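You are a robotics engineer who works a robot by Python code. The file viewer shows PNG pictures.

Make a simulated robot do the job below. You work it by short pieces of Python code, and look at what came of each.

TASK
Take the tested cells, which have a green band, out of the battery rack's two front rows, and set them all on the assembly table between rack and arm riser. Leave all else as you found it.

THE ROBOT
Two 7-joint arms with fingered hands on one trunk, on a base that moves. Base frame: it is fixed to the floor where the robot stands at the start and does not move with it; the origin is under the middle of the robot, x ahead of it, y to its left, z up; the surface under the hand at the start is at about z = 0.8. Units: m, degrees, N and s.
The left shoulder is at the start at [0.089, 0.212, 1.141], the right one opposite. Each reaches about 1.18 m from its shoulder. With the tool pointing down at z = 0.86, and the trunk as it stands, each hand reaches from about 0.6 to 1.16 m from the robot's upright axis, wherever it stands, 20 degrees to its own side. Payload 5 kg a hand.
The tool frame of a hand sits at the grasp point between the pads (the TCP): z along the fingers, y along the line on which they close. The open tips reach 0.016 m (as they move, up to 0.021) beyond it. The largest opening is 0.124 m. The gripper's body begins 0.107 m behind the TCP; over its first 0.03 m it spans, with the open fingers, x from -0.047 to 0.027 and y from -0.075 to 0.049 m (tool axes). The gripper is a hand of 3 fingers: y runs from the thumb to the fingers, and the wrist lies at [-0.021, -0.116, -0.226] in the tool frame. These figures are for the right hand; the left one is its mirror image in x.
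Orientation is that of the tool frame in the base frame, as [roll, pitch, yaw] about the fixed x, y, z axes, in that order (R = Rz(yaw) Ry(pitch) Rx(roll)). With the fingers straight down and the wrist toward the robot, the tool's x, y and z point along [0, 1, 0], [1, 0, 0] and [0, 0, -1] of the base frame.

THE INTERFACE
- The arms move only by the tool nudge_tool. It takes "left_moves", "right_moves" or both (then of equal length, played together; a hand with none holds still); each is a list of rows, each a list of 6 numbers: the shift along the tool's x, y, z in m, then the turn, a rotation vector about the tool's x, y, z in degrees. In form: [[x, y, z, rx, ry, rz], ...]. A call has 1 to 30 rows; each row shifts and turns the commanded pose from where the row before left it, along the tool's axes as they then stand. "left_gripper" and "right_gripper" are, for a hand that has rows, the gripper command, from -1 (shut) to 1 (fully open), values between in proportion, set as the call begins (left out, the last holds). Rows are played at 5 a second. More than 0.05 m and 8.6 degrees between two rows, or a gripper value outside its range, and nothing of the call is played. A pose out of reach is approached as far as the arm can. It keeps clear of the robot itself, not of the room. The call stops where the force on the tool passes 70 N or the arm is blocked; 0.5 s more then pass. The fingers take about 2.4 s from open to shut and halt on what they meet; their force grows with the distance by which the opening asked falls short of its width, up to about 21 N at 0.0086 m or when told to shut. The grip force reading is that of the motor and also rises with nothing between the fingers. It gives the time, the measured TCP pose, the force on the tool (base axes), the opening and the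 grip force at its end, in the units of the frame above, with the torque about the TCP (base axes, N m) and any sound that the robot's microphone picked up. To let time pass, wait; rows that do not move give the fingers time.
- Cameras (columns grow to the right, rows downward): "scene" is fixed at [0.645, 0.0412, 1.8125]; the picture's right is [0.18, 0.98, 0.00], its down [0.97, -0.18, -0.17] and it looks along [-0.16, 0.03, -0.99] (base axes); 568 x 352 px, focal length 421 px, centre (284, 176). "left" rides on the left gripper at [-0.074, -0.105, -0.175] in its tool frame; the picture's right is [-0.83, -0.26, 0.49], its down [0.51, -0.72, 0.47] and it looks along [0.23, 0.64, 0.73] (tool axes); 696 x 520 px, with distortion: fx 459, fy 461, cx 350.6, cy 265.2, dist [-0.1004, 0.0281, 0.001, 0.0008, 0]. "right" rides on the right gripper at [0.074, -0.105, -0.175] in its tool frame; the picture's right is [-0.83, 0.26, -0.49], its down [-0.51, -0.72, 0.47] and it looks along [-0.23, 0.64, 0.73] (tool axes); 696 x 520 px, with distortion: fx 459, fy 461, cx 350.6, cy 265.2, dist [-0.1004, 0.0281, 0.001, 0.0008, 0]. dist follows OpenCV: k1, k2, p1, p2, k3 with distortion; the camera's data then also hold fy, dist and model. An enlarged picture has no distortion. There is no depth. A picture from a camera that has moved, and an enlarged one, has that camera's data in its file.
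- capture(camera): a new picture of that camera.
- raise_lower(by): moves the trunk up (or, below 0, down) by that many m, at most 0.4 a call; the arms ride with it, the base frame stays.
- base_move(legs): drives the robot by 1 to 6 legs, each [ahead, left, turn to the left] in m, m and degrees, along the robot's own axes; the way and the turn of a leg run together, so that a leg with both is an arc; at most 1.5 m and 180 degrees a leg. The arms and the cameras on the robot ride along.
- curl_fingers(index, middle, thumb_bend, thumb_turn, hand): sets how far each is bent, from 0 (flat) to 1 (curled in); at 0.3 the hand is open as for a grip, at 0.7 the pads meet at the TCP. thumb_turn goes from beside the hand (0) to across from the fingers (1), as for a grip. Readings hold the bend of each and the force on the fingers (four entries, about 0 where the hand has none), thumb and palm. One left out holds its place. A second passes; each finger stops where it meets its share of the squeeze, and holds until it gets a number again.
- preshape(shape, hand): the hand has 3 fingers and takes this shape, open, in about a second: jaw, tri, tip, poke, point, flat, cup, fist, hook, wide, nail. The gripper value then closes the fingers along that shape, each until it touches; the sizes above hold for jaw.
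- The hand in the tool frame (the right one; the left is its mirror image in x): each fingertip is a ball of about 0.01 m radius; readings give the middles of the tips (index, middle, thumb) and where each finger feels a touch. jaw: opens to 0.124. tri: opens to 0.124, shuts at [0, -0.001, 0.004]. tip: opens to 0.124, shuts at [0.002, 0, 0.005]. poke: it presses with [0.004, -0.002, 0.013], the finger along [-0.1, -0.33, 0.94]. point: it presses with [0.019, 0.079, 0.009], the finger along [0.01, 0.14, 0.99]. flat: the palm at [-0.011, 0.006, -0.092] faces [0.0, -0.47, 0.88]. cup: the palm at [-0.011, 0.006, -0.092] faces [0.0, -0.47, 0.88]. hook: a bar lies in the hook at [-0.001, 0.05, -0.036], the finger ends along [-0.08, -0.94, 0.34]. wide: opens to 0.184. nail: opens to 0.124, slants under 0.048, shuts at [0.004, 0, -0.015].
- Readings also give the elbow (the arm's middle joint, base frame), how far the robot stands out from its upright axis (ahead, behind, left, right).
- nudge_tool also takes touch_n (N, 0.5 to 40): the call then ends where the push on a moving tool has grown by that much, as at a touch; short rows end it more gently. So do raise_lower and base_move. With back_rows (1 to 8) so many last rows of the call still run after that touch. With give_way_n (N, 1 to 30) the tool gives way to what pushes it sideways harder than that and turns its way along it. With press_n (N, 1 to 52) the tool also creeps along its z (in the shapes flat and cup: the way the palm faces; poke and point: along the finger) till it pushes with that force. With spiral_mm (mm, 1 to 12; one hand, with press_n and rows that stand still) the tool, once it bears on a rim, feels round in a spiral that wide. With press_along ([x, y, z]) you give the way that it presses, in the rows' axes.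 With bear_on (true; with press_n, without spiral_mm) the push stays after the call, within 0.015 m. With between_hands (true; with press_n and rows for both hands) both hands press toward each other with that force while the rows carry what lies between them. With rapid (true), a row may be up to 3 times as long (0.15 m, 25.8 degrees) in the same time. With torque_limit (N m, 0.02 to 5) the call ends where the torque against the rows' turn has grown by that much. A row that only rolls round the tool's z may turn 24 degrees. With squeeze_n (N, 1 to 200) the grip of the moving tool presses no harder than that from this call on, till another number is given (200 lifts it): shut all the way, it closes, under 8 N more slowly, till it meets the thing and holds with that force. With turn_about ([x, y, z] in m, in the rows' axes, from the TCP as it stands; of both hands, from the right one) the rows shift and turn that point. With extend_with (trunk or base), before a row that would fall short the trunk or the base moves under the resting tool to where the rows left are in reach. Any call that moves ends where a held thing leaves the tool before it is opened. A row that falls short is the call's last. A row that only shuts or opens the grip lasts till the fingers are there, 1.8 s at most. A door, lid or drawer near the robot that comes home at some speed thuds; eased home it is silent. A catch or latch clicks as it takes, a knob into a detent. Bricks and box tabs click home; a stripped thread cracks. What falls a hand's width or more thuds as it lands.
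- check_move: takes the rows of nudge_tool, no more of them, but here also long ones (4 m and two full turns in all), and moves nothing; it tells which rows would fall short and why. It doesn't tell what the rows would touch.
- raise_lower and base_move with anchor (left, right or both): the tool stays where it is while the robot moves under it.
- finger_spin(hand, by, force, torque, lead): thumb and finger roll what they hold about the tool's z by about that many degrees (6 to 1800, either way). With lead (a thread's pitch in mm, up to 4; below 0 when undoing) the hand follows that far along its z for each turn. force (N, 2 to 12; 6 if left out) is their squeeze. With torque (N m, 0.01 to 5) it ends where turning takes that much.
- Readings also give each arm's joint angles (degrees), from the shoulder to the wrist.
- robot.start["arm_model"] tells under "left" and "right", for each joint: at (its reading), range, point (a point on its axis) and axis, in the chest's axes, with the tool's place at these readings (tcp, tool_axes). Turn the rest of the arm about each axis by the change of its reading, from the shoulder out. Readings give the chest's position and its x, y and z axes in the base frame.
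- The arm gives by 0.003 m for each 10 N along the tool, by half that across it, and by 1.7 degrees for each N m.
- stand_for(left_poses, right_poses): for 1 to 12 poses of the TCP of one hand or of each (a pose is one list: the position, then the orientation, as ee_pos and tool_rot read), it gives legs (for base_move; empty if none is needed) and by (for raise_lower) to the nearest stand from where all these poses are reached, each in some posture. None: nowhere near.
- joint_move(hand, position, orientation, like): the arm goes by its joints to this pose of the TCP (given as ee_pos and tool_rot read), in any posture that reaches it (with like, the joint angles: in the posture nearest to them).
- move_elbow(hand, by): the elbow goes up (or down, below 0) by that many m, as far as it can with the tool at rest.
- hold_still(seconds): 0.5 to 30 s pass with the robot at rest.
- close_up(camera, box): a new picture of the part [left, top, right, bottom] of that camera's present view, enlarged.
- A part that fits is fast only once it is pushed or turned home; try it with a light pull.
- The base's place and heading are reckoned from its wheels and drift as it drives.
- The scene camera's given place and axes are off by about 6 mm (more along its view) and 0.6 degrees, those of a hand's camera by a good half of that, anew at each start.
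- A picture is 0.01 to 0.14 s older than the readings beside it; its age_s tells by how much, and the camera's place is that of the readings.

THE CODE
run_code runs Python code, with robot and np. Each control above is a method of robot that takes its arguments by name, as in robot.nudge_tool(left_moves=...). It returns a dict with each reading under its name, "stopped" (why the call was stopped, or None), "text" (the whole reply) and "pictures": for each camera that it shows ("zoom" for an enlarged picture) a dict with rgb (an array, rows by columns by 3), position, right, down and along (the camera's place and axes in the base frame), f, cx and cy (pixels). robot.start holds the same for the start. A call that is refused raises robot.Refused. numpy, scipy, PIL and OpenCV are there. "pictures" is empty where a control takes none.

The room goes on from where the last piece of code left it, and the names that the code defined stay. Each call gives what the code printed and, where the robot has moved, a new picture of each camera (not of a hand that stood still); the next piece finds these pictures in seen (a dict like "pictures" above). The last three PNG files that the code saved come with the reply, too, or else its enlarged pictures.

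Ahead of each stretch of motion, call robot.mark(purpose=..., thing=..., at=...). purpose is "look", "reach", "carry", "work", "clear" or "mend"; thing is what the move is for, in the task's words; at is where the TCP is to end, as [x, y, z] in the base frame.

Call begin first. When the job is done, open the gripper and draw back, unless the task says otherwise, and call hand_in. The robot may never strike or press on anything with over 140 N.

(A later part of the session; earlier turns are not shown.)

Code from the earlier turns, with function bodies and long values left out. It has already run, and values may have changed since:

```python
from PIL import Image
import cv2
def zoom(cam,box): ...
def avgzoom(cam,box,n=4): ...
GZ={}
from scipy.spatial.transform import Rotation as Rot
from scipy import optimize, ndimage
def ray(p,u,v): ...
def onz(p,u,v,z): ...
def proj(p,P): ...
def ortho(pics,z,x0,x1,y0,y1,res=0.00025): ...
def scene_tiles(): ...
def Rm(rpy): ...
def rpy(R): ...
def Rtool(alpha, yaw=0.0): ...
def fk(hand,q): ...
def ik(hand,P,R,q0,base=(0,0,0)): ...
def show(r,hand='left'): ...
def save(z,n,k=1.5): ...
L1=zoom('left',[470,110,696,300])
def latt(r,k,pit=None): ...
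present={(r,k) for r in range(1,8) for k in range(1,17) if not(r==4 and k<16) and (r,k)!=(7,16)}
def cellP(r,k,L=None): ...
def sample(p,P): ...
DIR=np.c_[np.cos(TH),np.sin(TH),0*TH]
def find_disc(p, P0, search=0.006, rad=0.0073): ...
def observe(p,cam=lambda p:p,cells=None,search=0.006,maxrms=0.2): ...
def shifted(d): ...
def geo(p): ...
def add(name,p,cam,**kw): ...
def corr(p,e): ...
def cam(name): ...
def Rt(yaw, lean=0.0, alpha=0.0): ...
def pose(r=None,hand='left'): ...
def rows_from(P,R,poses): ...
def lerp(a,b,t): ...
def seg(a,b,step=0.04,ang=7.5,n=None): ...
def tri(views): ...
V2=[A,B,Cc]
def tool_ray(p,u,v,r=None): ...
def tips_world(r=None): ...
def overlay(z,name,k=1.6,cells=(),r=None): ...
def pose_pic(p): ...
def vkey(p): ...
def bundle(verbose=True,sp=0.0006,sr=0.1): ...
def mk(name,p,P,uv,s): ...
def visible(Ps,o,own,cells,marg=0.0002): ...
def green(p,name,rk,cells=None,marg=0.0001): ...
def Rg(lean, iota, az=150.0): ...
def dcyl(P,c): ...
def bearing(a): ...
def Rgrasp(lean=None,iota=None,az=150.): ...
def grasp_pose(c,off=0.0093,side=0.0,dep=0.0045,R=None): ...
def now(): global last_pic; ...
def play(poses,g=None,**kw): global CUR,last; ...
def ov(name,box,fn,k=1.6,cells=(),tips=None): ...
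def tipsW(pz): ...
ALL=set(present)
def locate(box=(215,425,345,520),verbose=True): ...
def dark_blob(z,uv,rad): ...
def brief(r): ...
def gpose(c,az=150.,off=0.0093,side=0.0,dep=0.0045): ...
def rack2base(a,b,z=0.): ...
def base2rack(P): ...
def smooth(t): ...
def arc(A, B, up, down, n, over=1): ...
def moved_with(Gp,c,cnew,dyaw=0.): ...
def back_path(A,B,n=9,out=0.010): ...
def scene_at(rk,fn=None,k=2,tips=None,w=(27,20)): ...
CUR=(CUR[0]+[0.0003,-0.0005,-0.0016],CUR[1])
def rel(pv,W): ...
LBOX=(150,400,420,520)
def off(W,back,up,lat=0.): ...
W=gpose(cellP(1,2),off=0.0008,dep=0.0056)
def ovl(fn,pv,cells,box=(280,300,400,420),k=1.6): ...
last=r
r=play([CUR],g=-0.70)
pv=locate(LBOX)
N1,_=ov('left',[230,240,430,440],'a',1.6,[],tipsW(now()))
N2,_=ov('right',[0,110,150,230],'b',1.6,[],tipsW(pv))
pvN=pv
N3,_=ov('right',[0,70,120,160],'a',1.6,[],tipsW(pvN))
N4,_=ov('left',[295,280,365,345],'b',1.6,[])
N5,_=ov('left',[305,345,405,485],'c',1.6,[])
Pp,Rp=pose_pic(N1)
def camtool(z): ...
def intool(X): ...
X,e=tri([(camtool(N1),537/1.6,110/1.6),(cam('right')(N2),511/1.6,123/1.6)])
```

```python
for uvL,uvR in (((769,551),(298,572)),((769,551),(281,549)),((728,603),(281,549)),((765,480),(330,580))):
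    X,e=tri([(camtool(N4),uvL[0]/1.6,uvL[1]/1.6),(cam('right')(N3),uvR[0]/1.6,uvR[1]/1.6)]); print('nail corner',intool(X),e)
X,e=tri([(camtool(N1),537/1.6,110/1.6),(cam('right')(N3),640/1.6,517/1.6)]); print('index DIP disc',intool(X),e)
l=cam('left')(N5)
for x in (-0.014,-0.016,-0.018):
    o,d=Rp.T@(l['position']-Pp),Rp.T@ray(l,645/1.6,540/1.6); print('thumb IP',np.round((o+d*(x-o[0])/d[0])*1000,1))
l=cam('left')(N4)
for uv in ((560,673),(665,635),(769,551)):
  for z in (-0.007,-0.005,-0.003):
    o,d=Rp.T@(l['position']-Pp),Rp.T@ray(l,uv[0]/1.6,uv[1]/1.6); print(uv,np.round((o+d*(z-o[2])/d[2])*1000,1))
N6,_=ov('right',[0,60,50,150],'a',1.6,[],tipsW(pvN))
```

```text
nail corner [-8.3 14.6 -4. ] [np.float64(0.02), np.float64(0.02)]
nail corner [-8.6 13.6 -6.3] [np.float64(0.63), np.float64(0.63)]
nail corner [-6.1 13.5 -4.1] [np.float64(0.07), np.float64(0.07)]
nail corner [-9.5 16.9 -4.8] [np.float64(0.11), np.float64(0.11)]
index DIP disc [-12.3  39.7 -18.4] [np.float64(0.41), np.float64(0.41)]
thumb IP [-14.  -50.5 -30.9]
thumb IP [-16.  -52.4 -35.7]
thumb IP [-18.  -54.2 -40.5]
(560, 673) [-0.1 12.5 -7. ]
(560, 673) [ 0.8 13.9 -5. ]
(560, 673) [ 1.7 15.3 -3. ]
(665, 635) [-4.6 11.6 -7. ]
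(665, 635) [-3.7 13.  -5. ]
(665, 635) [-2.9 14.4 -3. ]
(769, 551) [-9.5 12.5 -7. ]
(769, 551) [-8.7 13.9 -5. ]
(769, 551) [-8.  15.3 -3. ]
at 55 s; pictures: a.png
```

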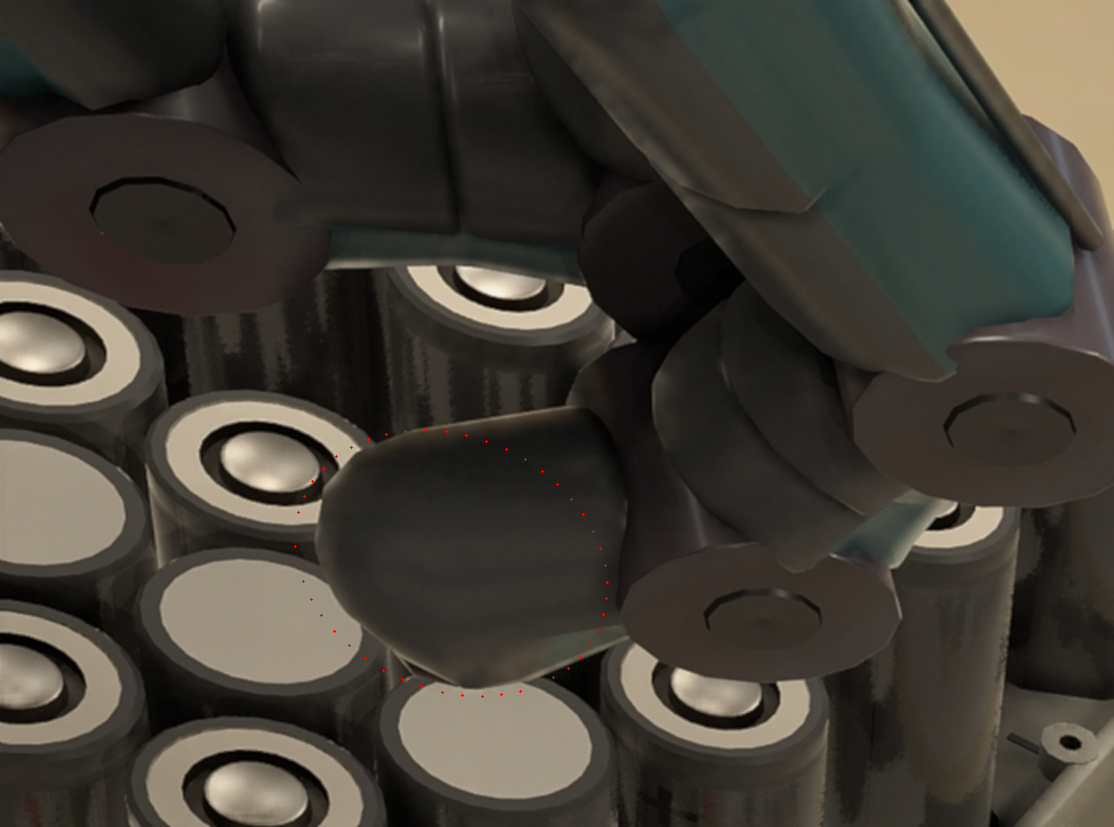

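```python
NI=np.array([-0.0038,0.0086,-0.0043]); NT=np.array([-0.0033,-0.0096,-0.0070])
NLEAN,NIOTA=5.,10.
def npose(c,s=0.005,d=0.0033,lat=0.,az=150.):
    R=Rg(NLEAN,NIOTA,az); M=c+bearing(az+90)*s+bearing(az)*lat; P=M-R@((NI+NT)/2)
    P[2]=c[2]-d-(R@NI)[2]; return P,R
c=cellP(1,2); PRE=npose(c,s=0.009,d=0.003)
BIAS=np.array(pvN[0]-CUR[0]); print(np.round(BIAS*1000,1))
CUR=(CUR[0]+BIAS*[0.7,0.7,0],Rot.from_euler('z',-0.3,degrees=True).as_matrix()@CUR[1])
robot.mark(purpose='mend',thing='second tested cell of the front row',at=list(map(float,npose(c)[0])))
r=play([lerp(CUR,PRE,t) for t in (0.2,0.45,0.7,0.88,0.97,1.0)],g=-0.785); brief(r)
pv=locate(LBOX); print('minus wanted: in,lat,z',rel(pv,PRE))
_=ovl('a',pv,[(1,2),(2,1)],box=(275,280,395,420))
_=ov('right',[0,90,90,200],'b',1.6,[(1,2),(2,1)],tipsW(pv))
```

```text
[-2.4 -0.1  0.5]
t 56.2 stop None w 0.0128 gf 0.2 F [-0.2, 0.2, -1.1] ff [0.0, 0.1, 0.0, 0.0, 0.0, 0.1] tips [-0.0049, 0.0166, -0.014] [-0.0026, -0.0183, -0.0156] touch None pos [0.5214, -0.0313, 0.8606] []
locate n 4 shift mm [-0.29  0.02  0.58] deg [ 0.04  0.02 -0.14] sd [0.79 0.22 0.57] res 0.32
minus wanted: in,lat,z (array([ 0.2,  0.2, -0.5]), array([0.34, 0.09, 0.29]))
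at 56 s; pictures: scene, left, a.png, b.png
```

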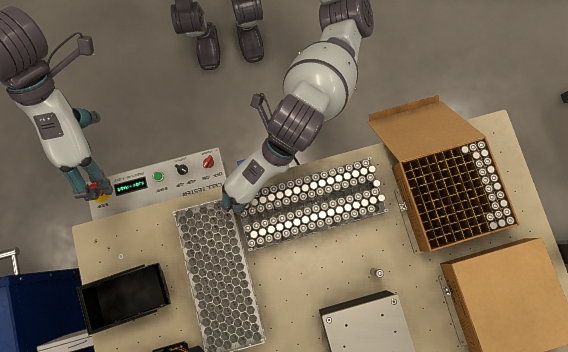

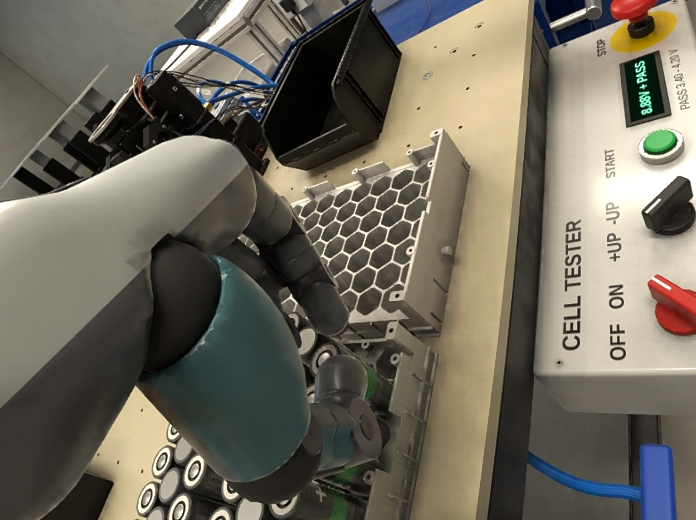

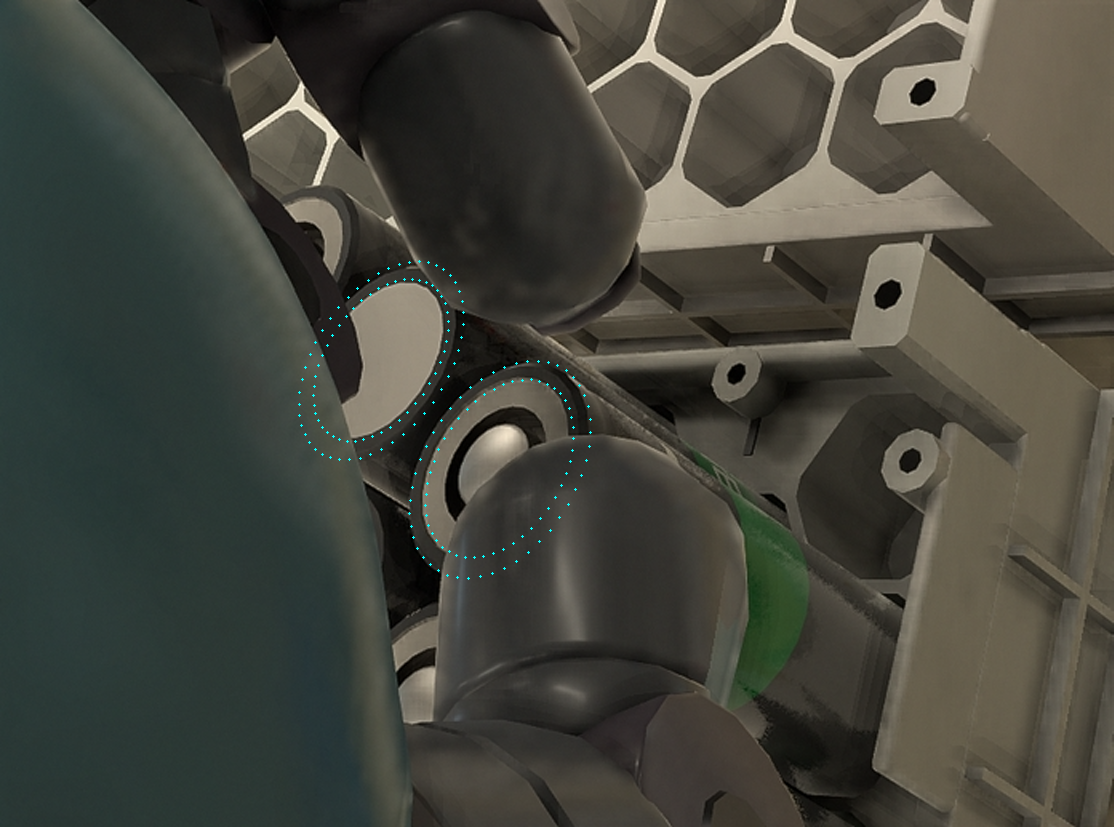

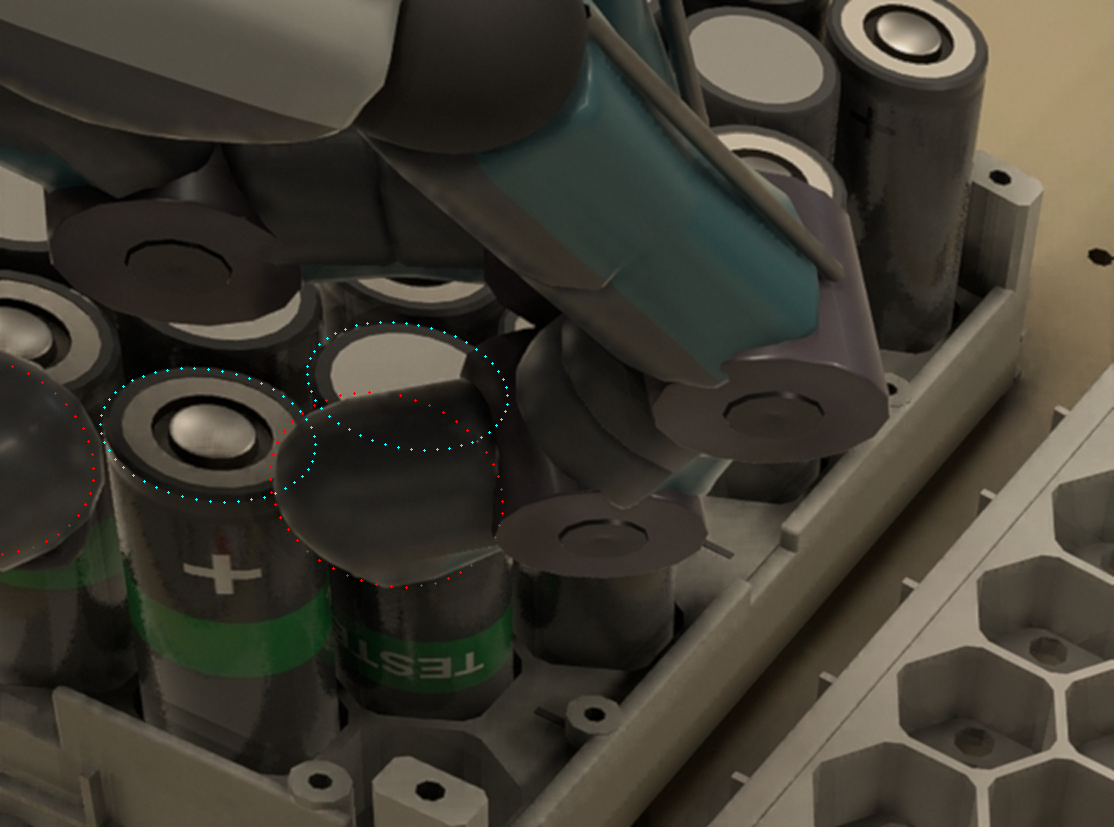

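```python
W=npose(c,s=0.0042,d=0.003)
r=play(seg(CUR,W,n=3)); brief(r)
_=ov('right',[0,110,60,185],'c',1.6,[(1,2)])
r=play([W,W],g=-1,squeeze_n=5); brief(r); print(r.get('left_mean force'))
LBOX=(150,440,430,520)
pv=locate(LBOX); print('minus wanted: in,lat,z',rel(pv,W))
_=ovl('a',pv,[(1,2),(2,1)],box=(275,280,395,420))
_=ov('right',[0,110,60,185],'b',1.6,[(1,2)])
```

```text
t 57.2 stop None w 0.0128 gf 0.1 F [-0.9, -0.4, 1.3] ff [0.0, 0.1, 0.1, 0.0, 1.4, 0.1] tips [-0.0049, 0.0166, -0.014] [-0.0037, -0.0175, -0.0173] touch [None, None, [0.0044, -0.0179, -0.0098]] pos [0.5242, -0.029, 0.8621] []
t 58.6 stop None w 0.0072 gf 4.7 F [-0.9, 2.0, 0.6] ff [0.9, 0.0, 0.0, 0.1, 3.8, 0.1] tips [-0.0059, 0.0119, -0.016] [-0.0031, -0.0144, -0.0157] touch [[-0.0064, 0.0046, -0.0079], None, [0.0032, -0.0082, -0.0072]] pos [0.5244, -0.027, 0.8612] []
[-1.76, 0.25, 1.27]
locate n 5 shift mm [-2.32 -1.1   1.07] deg [0.19 0.04 0.04] sd [1.23 0.27 0.84] res 1.4
minus wanted: in,lat,z (array([-2.5, -1.7,  2.2]), array([0.51, 0.24, 0.39]))
at 59 s; pictures: scene, left, c.png, a.png, b.png
```

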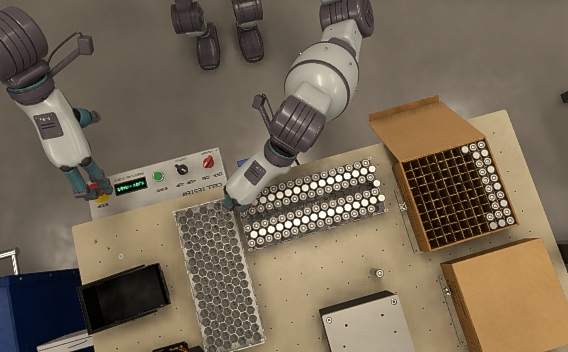

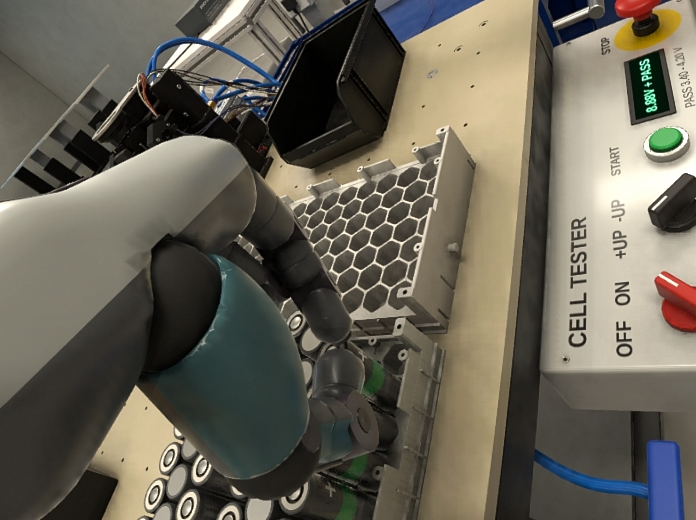

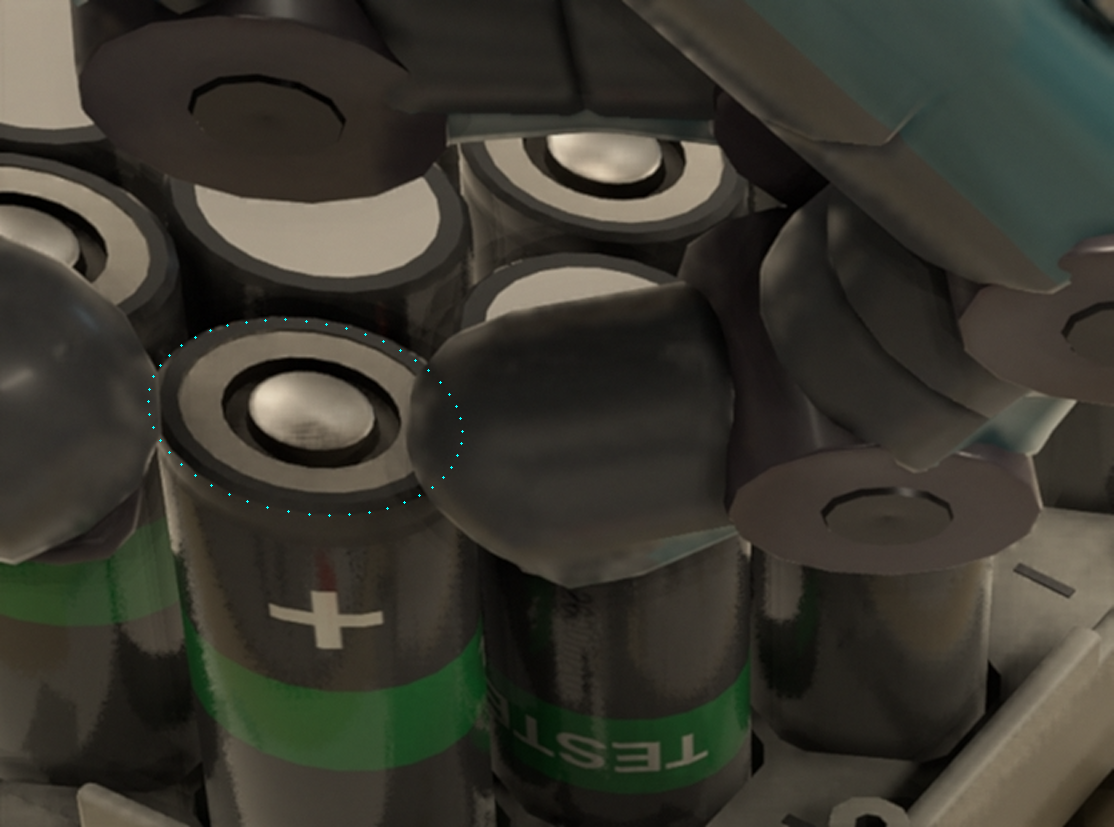

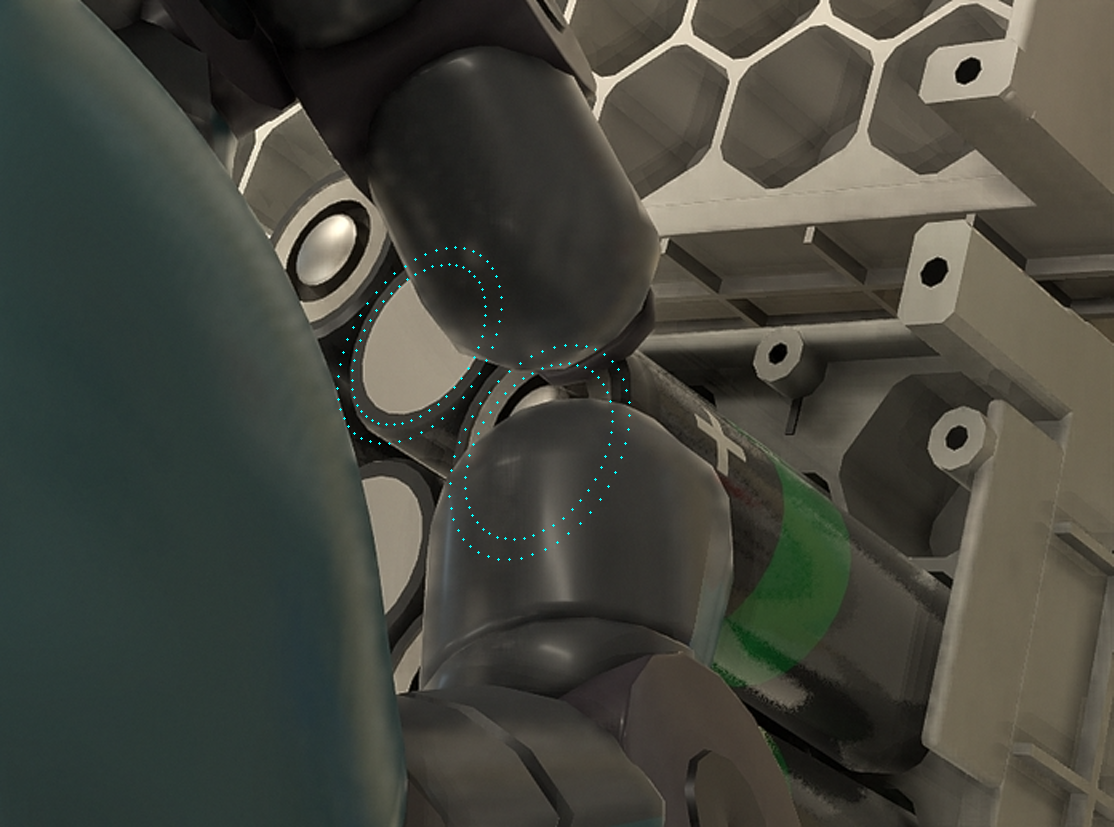

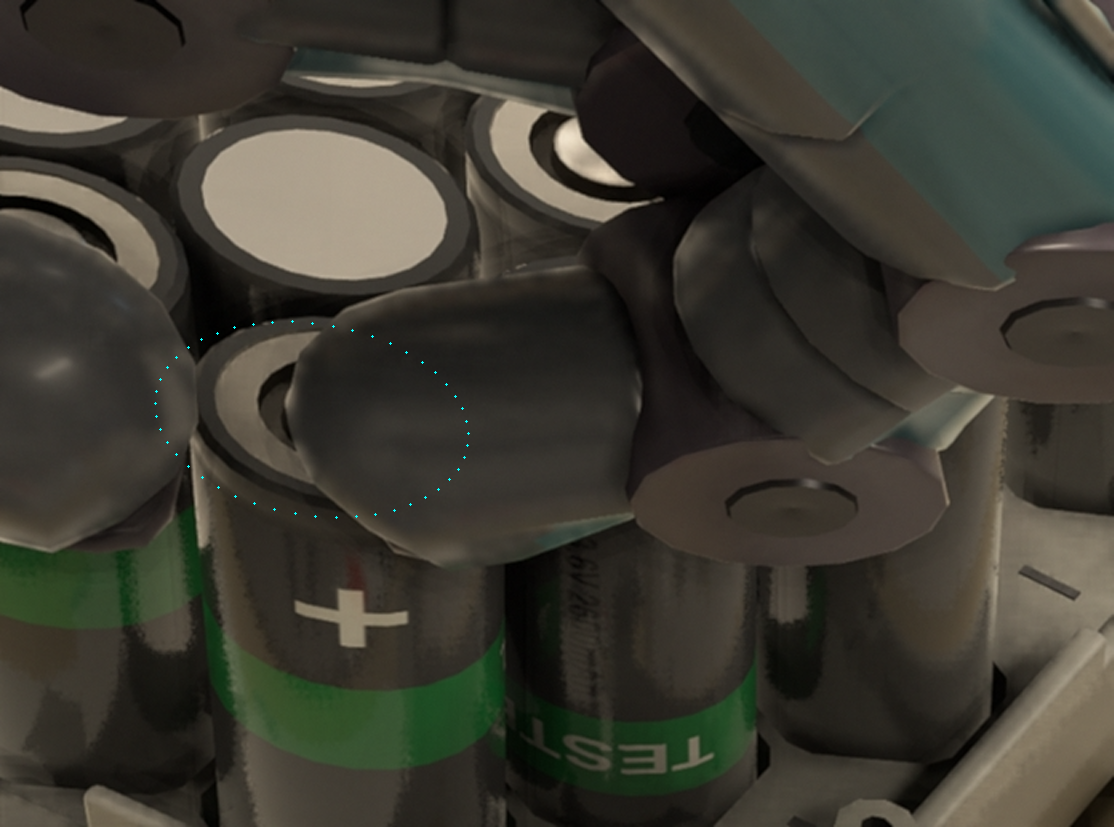

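```python
NI=np.array([-0.0055,0.0086,-0.0070]); NT=np.array([-0.0030,-0.0096,-0.0072])
NLEAN,NIOTA=5.,7.
AZ=146.
W0=W; W=npose(c,s=0.0052,d=0.0034,az=AZ); print(np.round((W[0]-W0[0])*1000,1))
r=play([CUR],g=-0.775)
r=play([lerp(off(W0,3,0),off(W,4,0),0.5),off(W,4,0),off(W,2,0),W]); brief(r)
pv=locate(LBOX); print('minus wanted: in,lat,z',rel(pv,W))
_=ov('right',[0,110,60,185],'c',1.6,[(1,2)])
r=play([W,W],g=-1,squeeze_n=5); brief(r); print(r.get('left_mean force'))
pv=locate(LBOX); print('minus wanted: in,lat,z',rel(pv,W))
_=ovl('a',pv,[(1,2),(2,1)],box=(275,280,395,420))
_=ov('right',[0,110,60,185],'b',1.6,[(1,2)])
```

```text
[-0.1  0.  -2.5]
t 60.7 stop None w 0.0142 gf 0.1 F [-1.3, -0.3, -0.3] ff [0.1, 0.0, 0.0, 0.0, 1.5, 0.0] tips [-0.0049, 0.0172, -0.0139] [-0.0034, -0.0192, -0.0161] touch [None, None, [0.0059, -0.0184, -0.0118]] pos [0.5241, -0.0284, 0.8575] []
locate n 4 shift mm [-0.5   0.52 -0.45] deg [ 0.01  0.04 -0.06] sd [0.66 0.21 0.58] res 0.61
minus wanted: in,lat,z (array([-0.9, -0.3,  0.9]), array([0.28, 0.19, 0.18]))
t 61.9 stop None w 0.0118 gf 3.1 F [-0.8, -0.3, 0.9] ff [2.8, 0.1, 0.0, 0.0, 4.5, 0.0] tips [-0.0058, 0.0156, -0.0148] [-0.0027, -0.017, -0.0153] touch [[0.0002, 0.0086, -0.0068], None, [0.0031, -0.0115, -0.0082]] pos [0.5243, -0.0281, 0.8576] []
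[-1.46, -0.62, 0.95]
locate n 4 shift mm [-0.33  0.62 -0.55] deg [ 0.    0.09 -0.12] sd [0.65 0.22 0.59] res 0.37
minus wanted: in,lat,z (array([-0.3, -0.4,  0.9]), array([0.34, 0.2 , 0.13]))
at 62 s; pictures: scene, left, c.png, a.png, b.png
```

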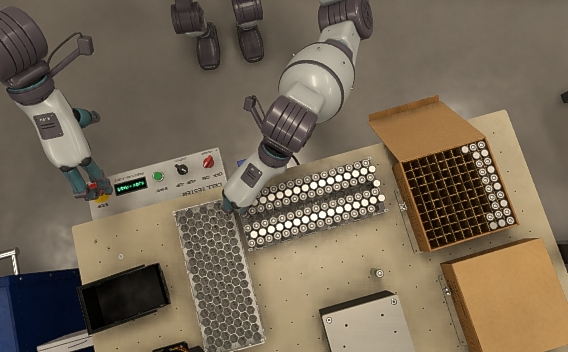

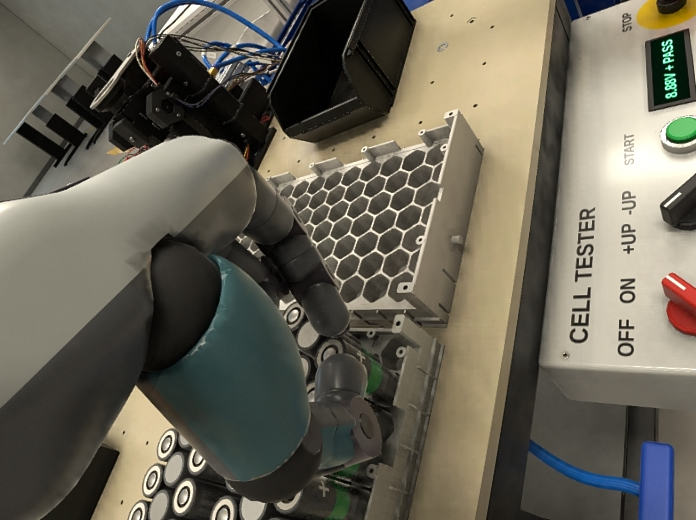

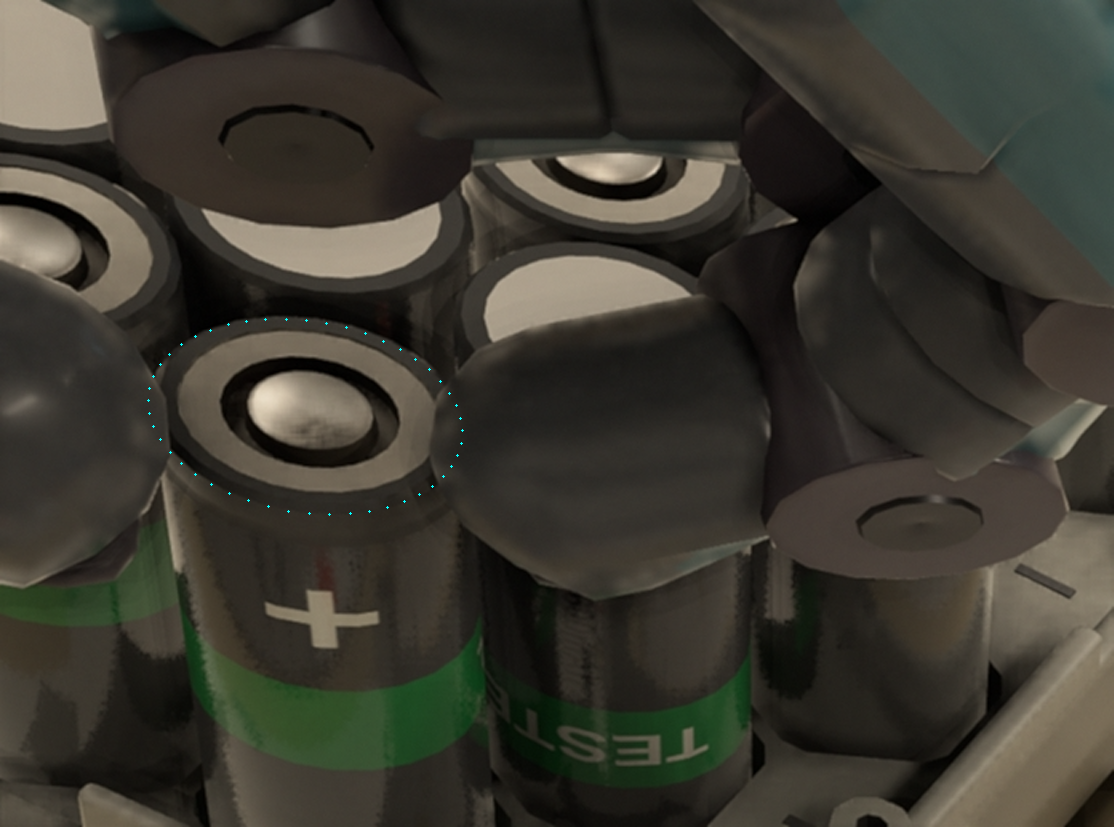

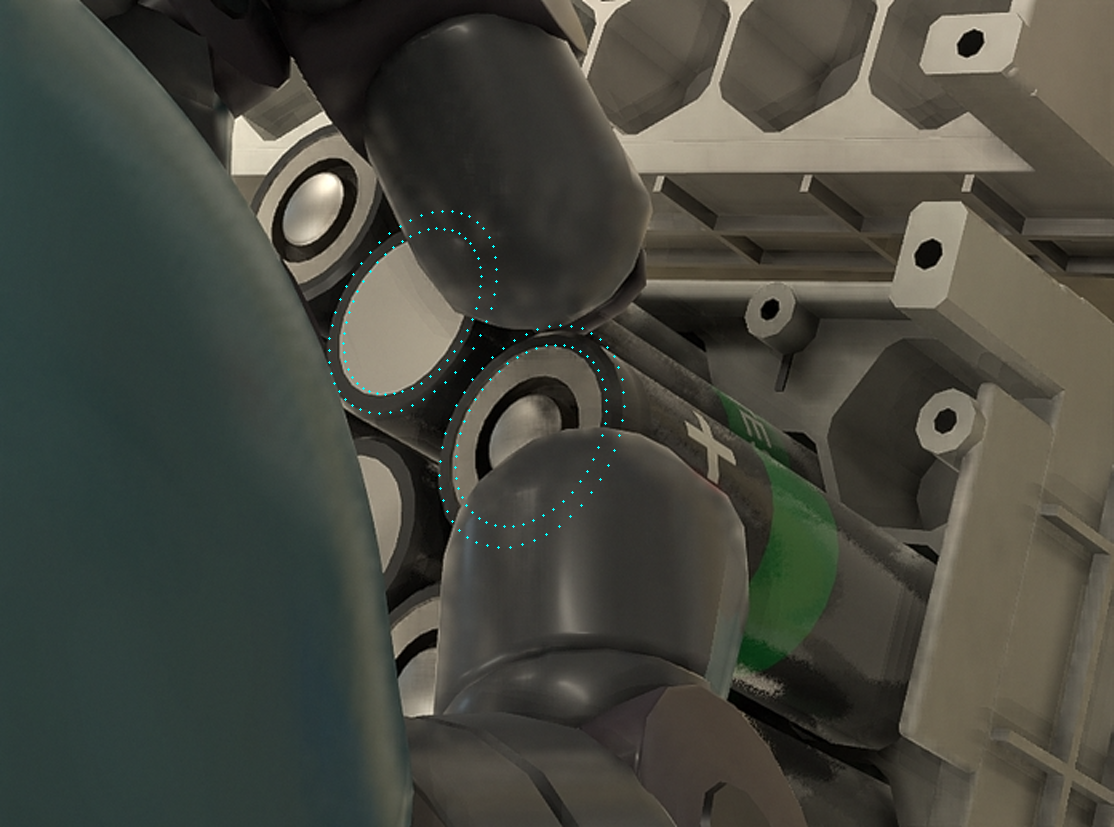

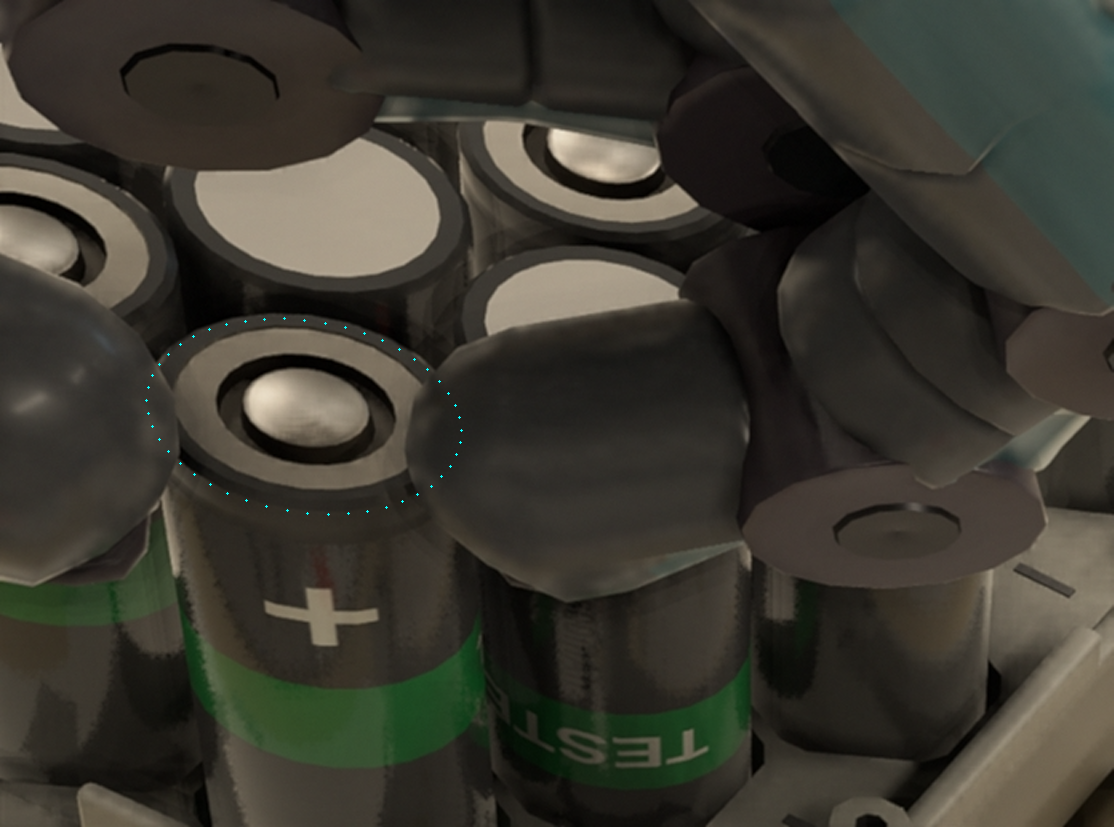

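```python
robot.mark(purpose='carry',thing='second tested cell of the front row',at=[0.745,0.205,0.854])
r=play([off(W,0.4,1.5),off(W,0.8,4.5),off(W,1.0,8)]); brief(r)
present.discard((1,2))
pv=locate(LBOX); print('minus wanted: in,lat,z',rel(pv,CUR)[0], rel(pv,W)[0])
_=ovl('a',pv,[tuple(cellP(1,2)+[0,0,0.007]),(2,1)],box=(275,280,395,420))
_=ov('right',[0,110,60,185],'b',1.6,[tuple(cellP(1,2)+[0,0,0.007])])
```

```text
t 62.9 stop None w 0.0117 gf 3.0 F [-0.8, 0.2, -1.0] ff [2.4, 0.1, 0.0, 0.1, 2.6, 0.0] tips [-0.0051, 0.0159, -0.0151] [-0.0027, -0.017, -0.0153] touch [[0.0011, 0.0092, -0.0064], None, [0.0015, -0.0089, -0.0057]] pos [0.5239, -0.0287, 0.8655] []
locate n 6 shift mm [-0.23 -0.37 -0.69] deg [ 0.03  0.01 -0.17] sd [0.58 0.2  0.56] res 0.4
minus wanted: in,lat,z [ 0.7  0.3 -0.8] [-0.3  0.3  7.2]
at 63 s; pictures: scene, left, a.png, b.png
```

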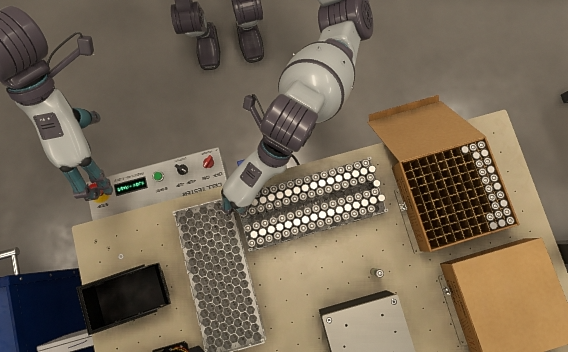

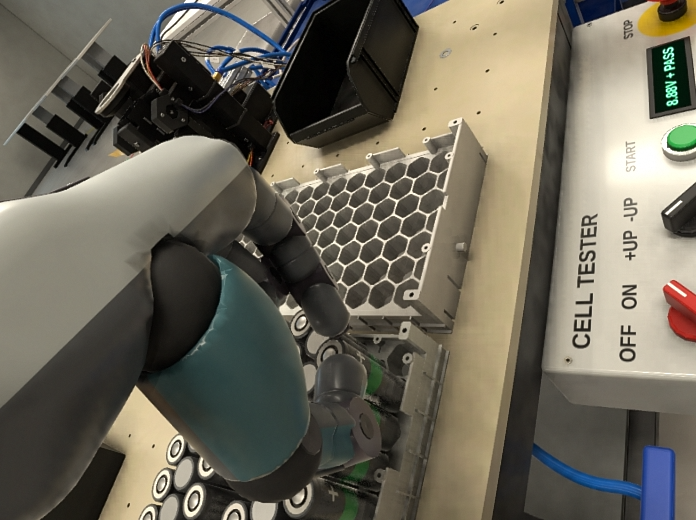

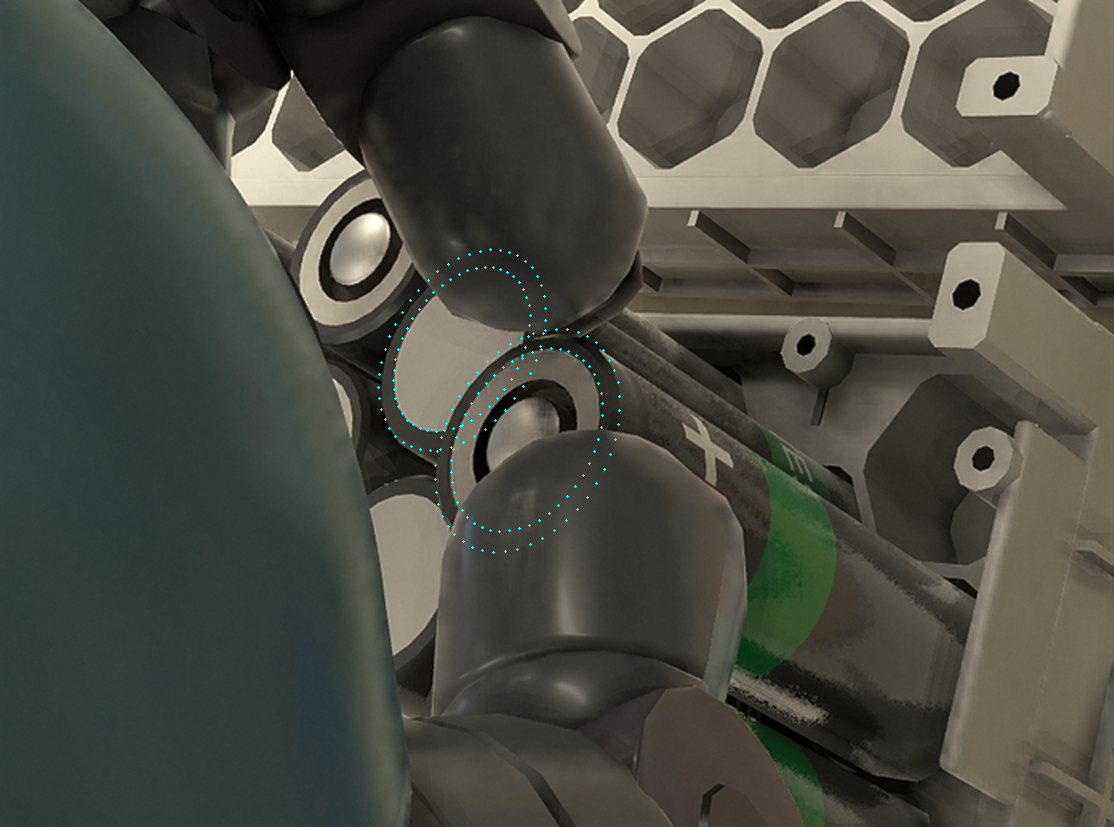

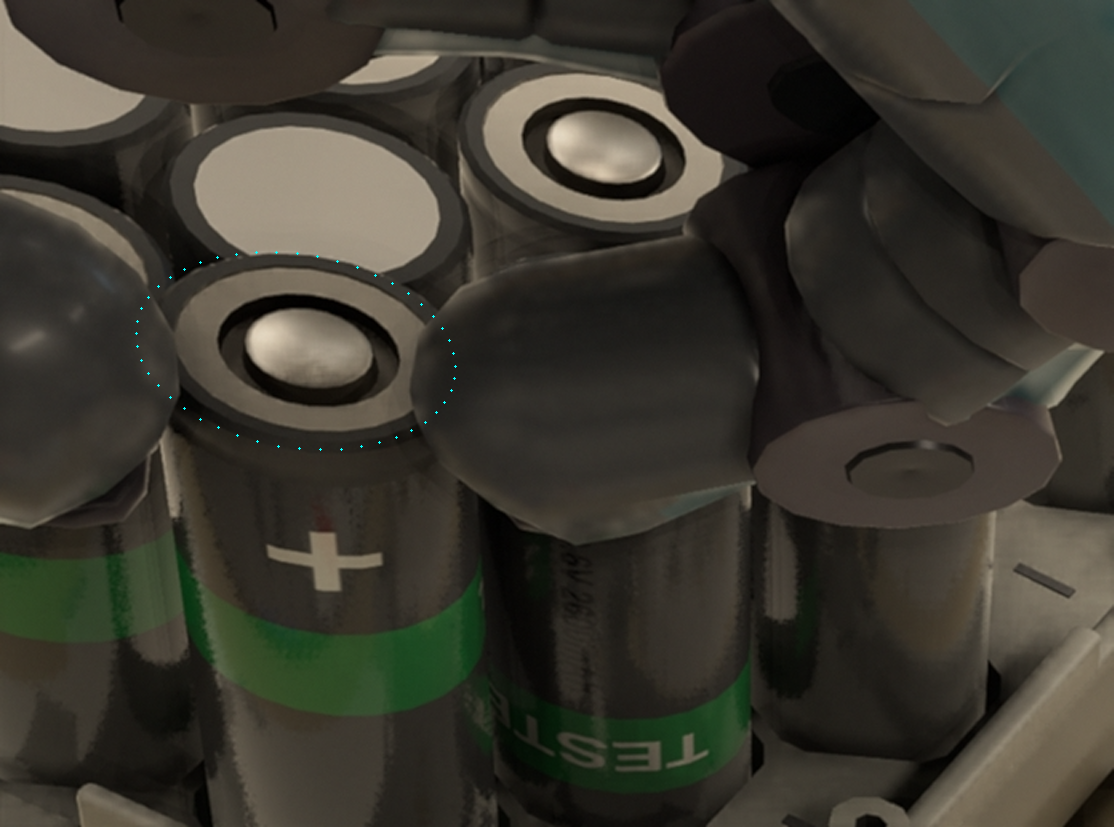

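```python
def greenprof(p,name,rk,deps,cells=None,marg=0.0001):
    q=cam(name)(p); c=cellP(*rk); th=np.linspace(0,2*np.pi,240,endpoint=False); n=np.c_[np.cos(th),np.sin(th),0*th]; out=[]
    for d in deps:
        Ps=c+n*0.0091-[0,0,d]; m=((q['position']-Ps)*n).sum(1)>0.02; m&=visible(Ps,q['position'],rk,cells or ALL,marg)
        uv=proj(q,Ps)-0.5; h,w=p['rgb'].shape[:2]; m&=(uv[:,0]>1)&(uv[:,0]<w-2)&(uv[:,1]>1)&(uv[:,1]<h-2)
        if m.sum()<2: out.append(np.nan); continue
        col=np.array([ndimage.map_coordinates(p['rgb'][...,i].astype(float),[uv[m,1],uv[m,0]],order=1) for i in range(3)]).T
        out.append(np.percentile(col[:,1]-(col[:,0]*0.62+col[:,2]*0.38),70))
    return np.array(out)
deps=np.arange(0.018,0.054,0.004); print(deps*1000)
np.set_printoptions(linewidth=200,suppress=True)
for k in range(1,17):
    v=[greenprof(GZ[n],'scene',(2,k),deps) for n in 'abc']; v=[a for a in v if np.isfinite(a).any()]
    print(k,np.round(v[-1] if k>7 else v[0],1))
for p in V2[:2]+[L1]:
    print([(k,np.round(greenprof(p,'left',(2,k),[0.044,0.047]),0)) for k in range(1,17) if np.isfinite(greenprof(p,'left',(2,k),[0.044,0.047])).any()])
```

```text
[18. 22. 26. 30. 34. 38. 42. 46. 50.]
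1 [-1.  -0.7 -0.3  1.4  4.6  5.1  2.8  0.7  0.1]
2 [-0.6 -0.5  0.5  2.7  8.  11.4  6.   2.2  0.3]
3 [-0.5 -0.3  0.5  2.1  8.5 11.7  6.3  2.   0.4]
4 [-0.4 -0.   0.9  1.8  4.6  6.8  3.8  1.1 -0.2]
5 [-0.5  0.   0.6  1.4  2.3  2.8  2.9  2.   1. ]
6 [-0.5 -0.4  0.   0.7  1.8  2.   1.4  0.9  0.4]
7 [-0.1  0.1  0.3  0.5  0.7  0.8  1.   1.   0.8]
8 [-0.5 -0.5 -0.5 -0.4 -0.3 -0.4 -0.2 -0.1 -0.2]
9 [-0.5 -0.7 -0.7 -0.6 -0.6 -0.4  0.   0.   0. ]
10 [-0.7 -0.7  nan  nan  nan  nan  nan  nan  nan]
11 [-0.6 -0.6 -0.6 -0.8 -0.5 -0.4 -0.3 -0.  -0.2]
12 [-0.5 -0.5 -0.6 -0.7 -1.  -1.1 -0.7 -0.6 -0.7]
13 [-0.8 -0.8 -0.9 -1.  -0.7 -0.5 -0.2 -0.2 -0.8]
14 [-1.2 -1.  -0.9 -0.9 -0.7 -1.1 -0.9 -1.1 -0.1]
15 [-0.9 -0.9 -1.1 -1.2 -1.1 -1.5 -1.3 -1.  -0.8]
16 [-0.8 -0.8 -1.1 -0.7 -0.8 -1.4 -1.  -0.8 -0.5]
[]
[(8, array([5., 2.])), (9, array([3., 1.])), (10, array([2., 1.]))]
[(16, array([1., 1.]))]
at 63 s; pictures: none, as the robot has not moved
```

```python
SLOTS=[(a,b0-0.027*j) for a,b0 in ((0.238,0.2555),(0.214,0.2635),(0.191,0.2445),(0.168,0.2525)) for j in range(6)]
c=cellP(1,2); top=rack2base(*SLOTS[1],c[2]-0.0035); PL=moved_with(W,c,top); 
path=arc(CUR,off(PL,4,9),[7,13,19,21,17],[14,25,23,12,5],11,over=1)
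for p,R in path: print(np.round(base2rack(p)*1000),round(p[2]*1000),end=' | ')
robot.mark(purpose='carry',thing='second tested cell of the front row',at=list(map(float,PL[0])))
r=play(path); brief(r); show(r); print(np.round(CUR[0],4))
pz=now(); print(rel(pz,CUR))
def axis_overlay(fn,pz,ctop,box=(270,290,470,480),k=1.6):
    z=zoom('left',list(box)); q=cam('left')(z); im=cv2.resize(z['rgb'],None,fx=k,fy=k,interpolation=cv2.INTER_CUBIC)
    for d in (0,0.0645):
        for uv in proj(q,ctop-[0,0,d]+DIR*0.0091)*k: cv2.circle(im,(int(uv[0]),int(uv[1])),1,(0,255,255),-1)
    Image.fromarray(im).save(fn+'.png')
INH=W[1].T@(c-W[0]-[0,0,0.0009])
axis_overlay('a',pz,pz[0]+pz[1]@INH)
```

```text
[-0. 18.] 873 | [-0. 18.] 886 | [-0. 18.] 905 | [-0. 18.] 926 | [13. 30.] 943 | [31. 46.] 943 | [53. 65.] 943 | [78. 87.] 943 | [104. 110.] 943 | [131. 133.] 943 | [157. 156.] 943 | [181. 178.] 942 | [203. 197.] 942 | [222. 213.] 942 | [235. 225.] 928 | [235. 225.] 903 | [235. 225.] 880 | [235. 225.] 868 | [235. 225.] 863 | t 67.1 stop None w 0.0109 gf 2.9 F [0.6, 0.9, -0.7] ff [2.8, 0.0, 0.0, 0.1, 2.9, 0.0] tips [-0.0051, 0.0159, -0.0151] [-0.0027, -0.017, -0.0153] touch [[0.0007, 0.0091, -0.0055], None, [0.0019, -0.0087, -0.0058]] pos [0.7377, 0.2006, 0.8617] []
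t 67.1 stopped None
  ee_pos [0.7377, 0.2006, 0.8617]
  tool_rot [173.1, -5.1, 40.1]
  ft_force [0.6, 0.9, -0.7]
  ft_torque [-0.03, 0.03, 0.0]
  width 0.0109
  grasp_force 2.9
  bend [0.73, 0.98, 0.5, 1.0]
  finger forces [2.8, 0.0, 0.0, 0.1, 2.9, 0.0]
  fingertips [[-0.0051, 0.0159, -0.0151], [0.0126, -0.0045, -0.0657], [-0.0027, -0.017, -0.0153]]
  joint angles [99.2, 18.1, -20.6, 43.4, 57.8, -73.5, -51.8]
  elbow [0.2147, 0.2978, 0.9873]
[0.7387 0.2009 0.8634]
(array([ 0.7, -0. , -1.5]), array([0.29, 0.05, 0.27]))
at 67 s; pictures: scene, left, a.png
```

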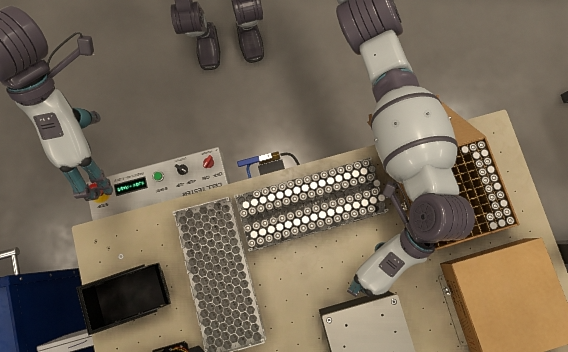

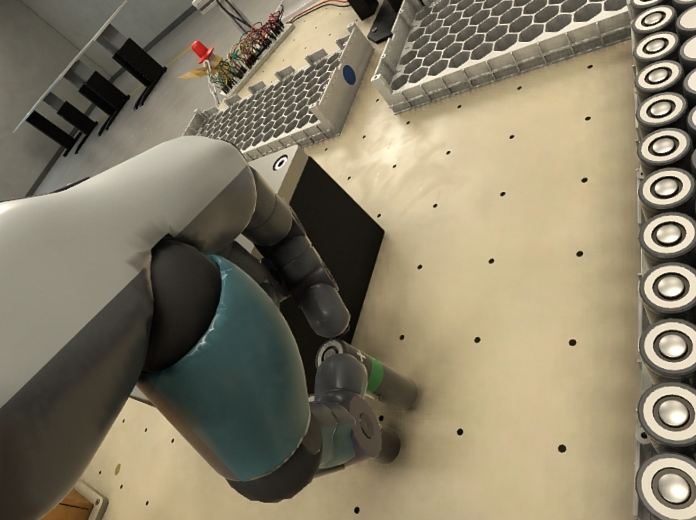

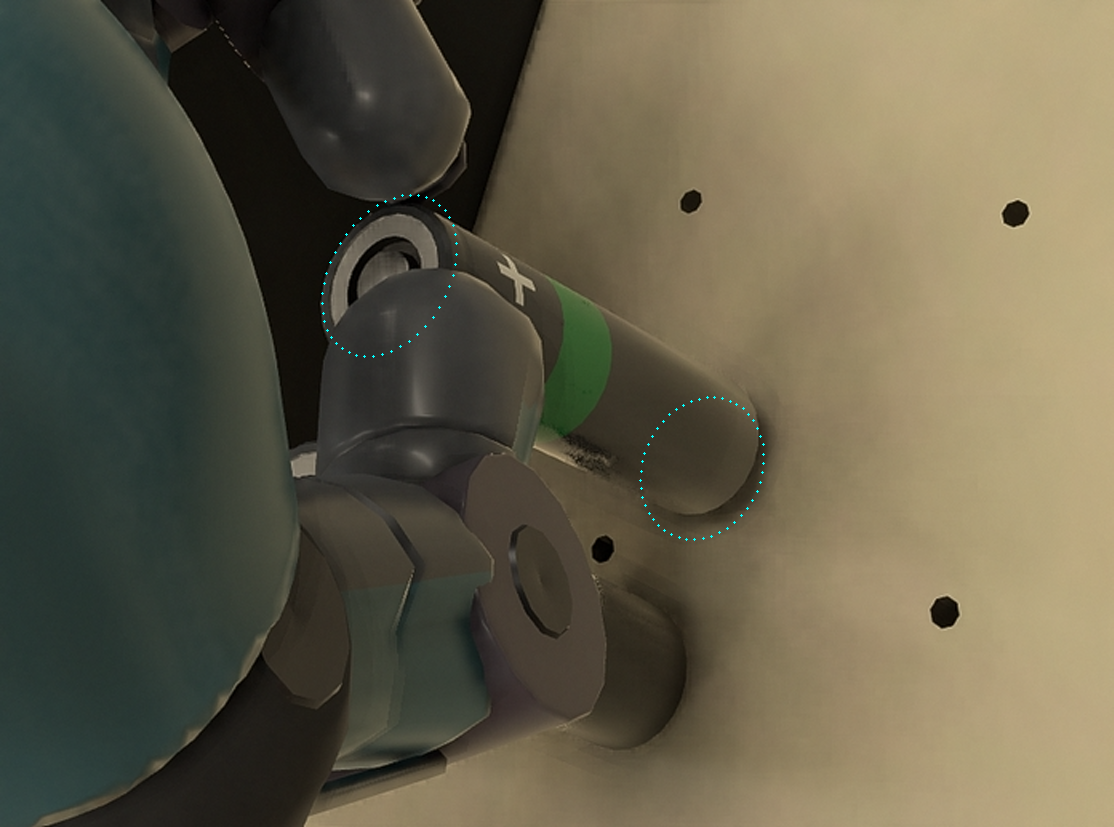

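```python
r=play([off(PL,1.5,5.5),off(PL,0.3,3),off(PL,0,1.0),off(PL,0,1.0),off(PL,0,1.0)]); brief(r); print(r.get('left_mean force'))
pz=now(); print(rel(pz,CUR))
axis_overlay('a',pz,pz[0]+pz[1]@INH)
```

```text
t 68.1 stop None w 0.011 gf 3.0 F [0.9, -0.3, 0.3] ff [3.0, 0.0, 0.0, 0.1, 3.0, 0.0] tips [-0.0051, 0.0159, -0.0151] [-0.0027, -0.017, -0.0153] touch [[0.0017, 0.0087, -0.0056], None, [0.0016, -0.0094, -0.0066]] pos [0.7429, 0.2029, 0.8558] []
[-0.18, -0.05, 0.27]
(array([ 1. , -0.7, -0.2]), array([0.18, 0.17, 0.23]))
at 68 s; pictures: scene, left, a.png
```

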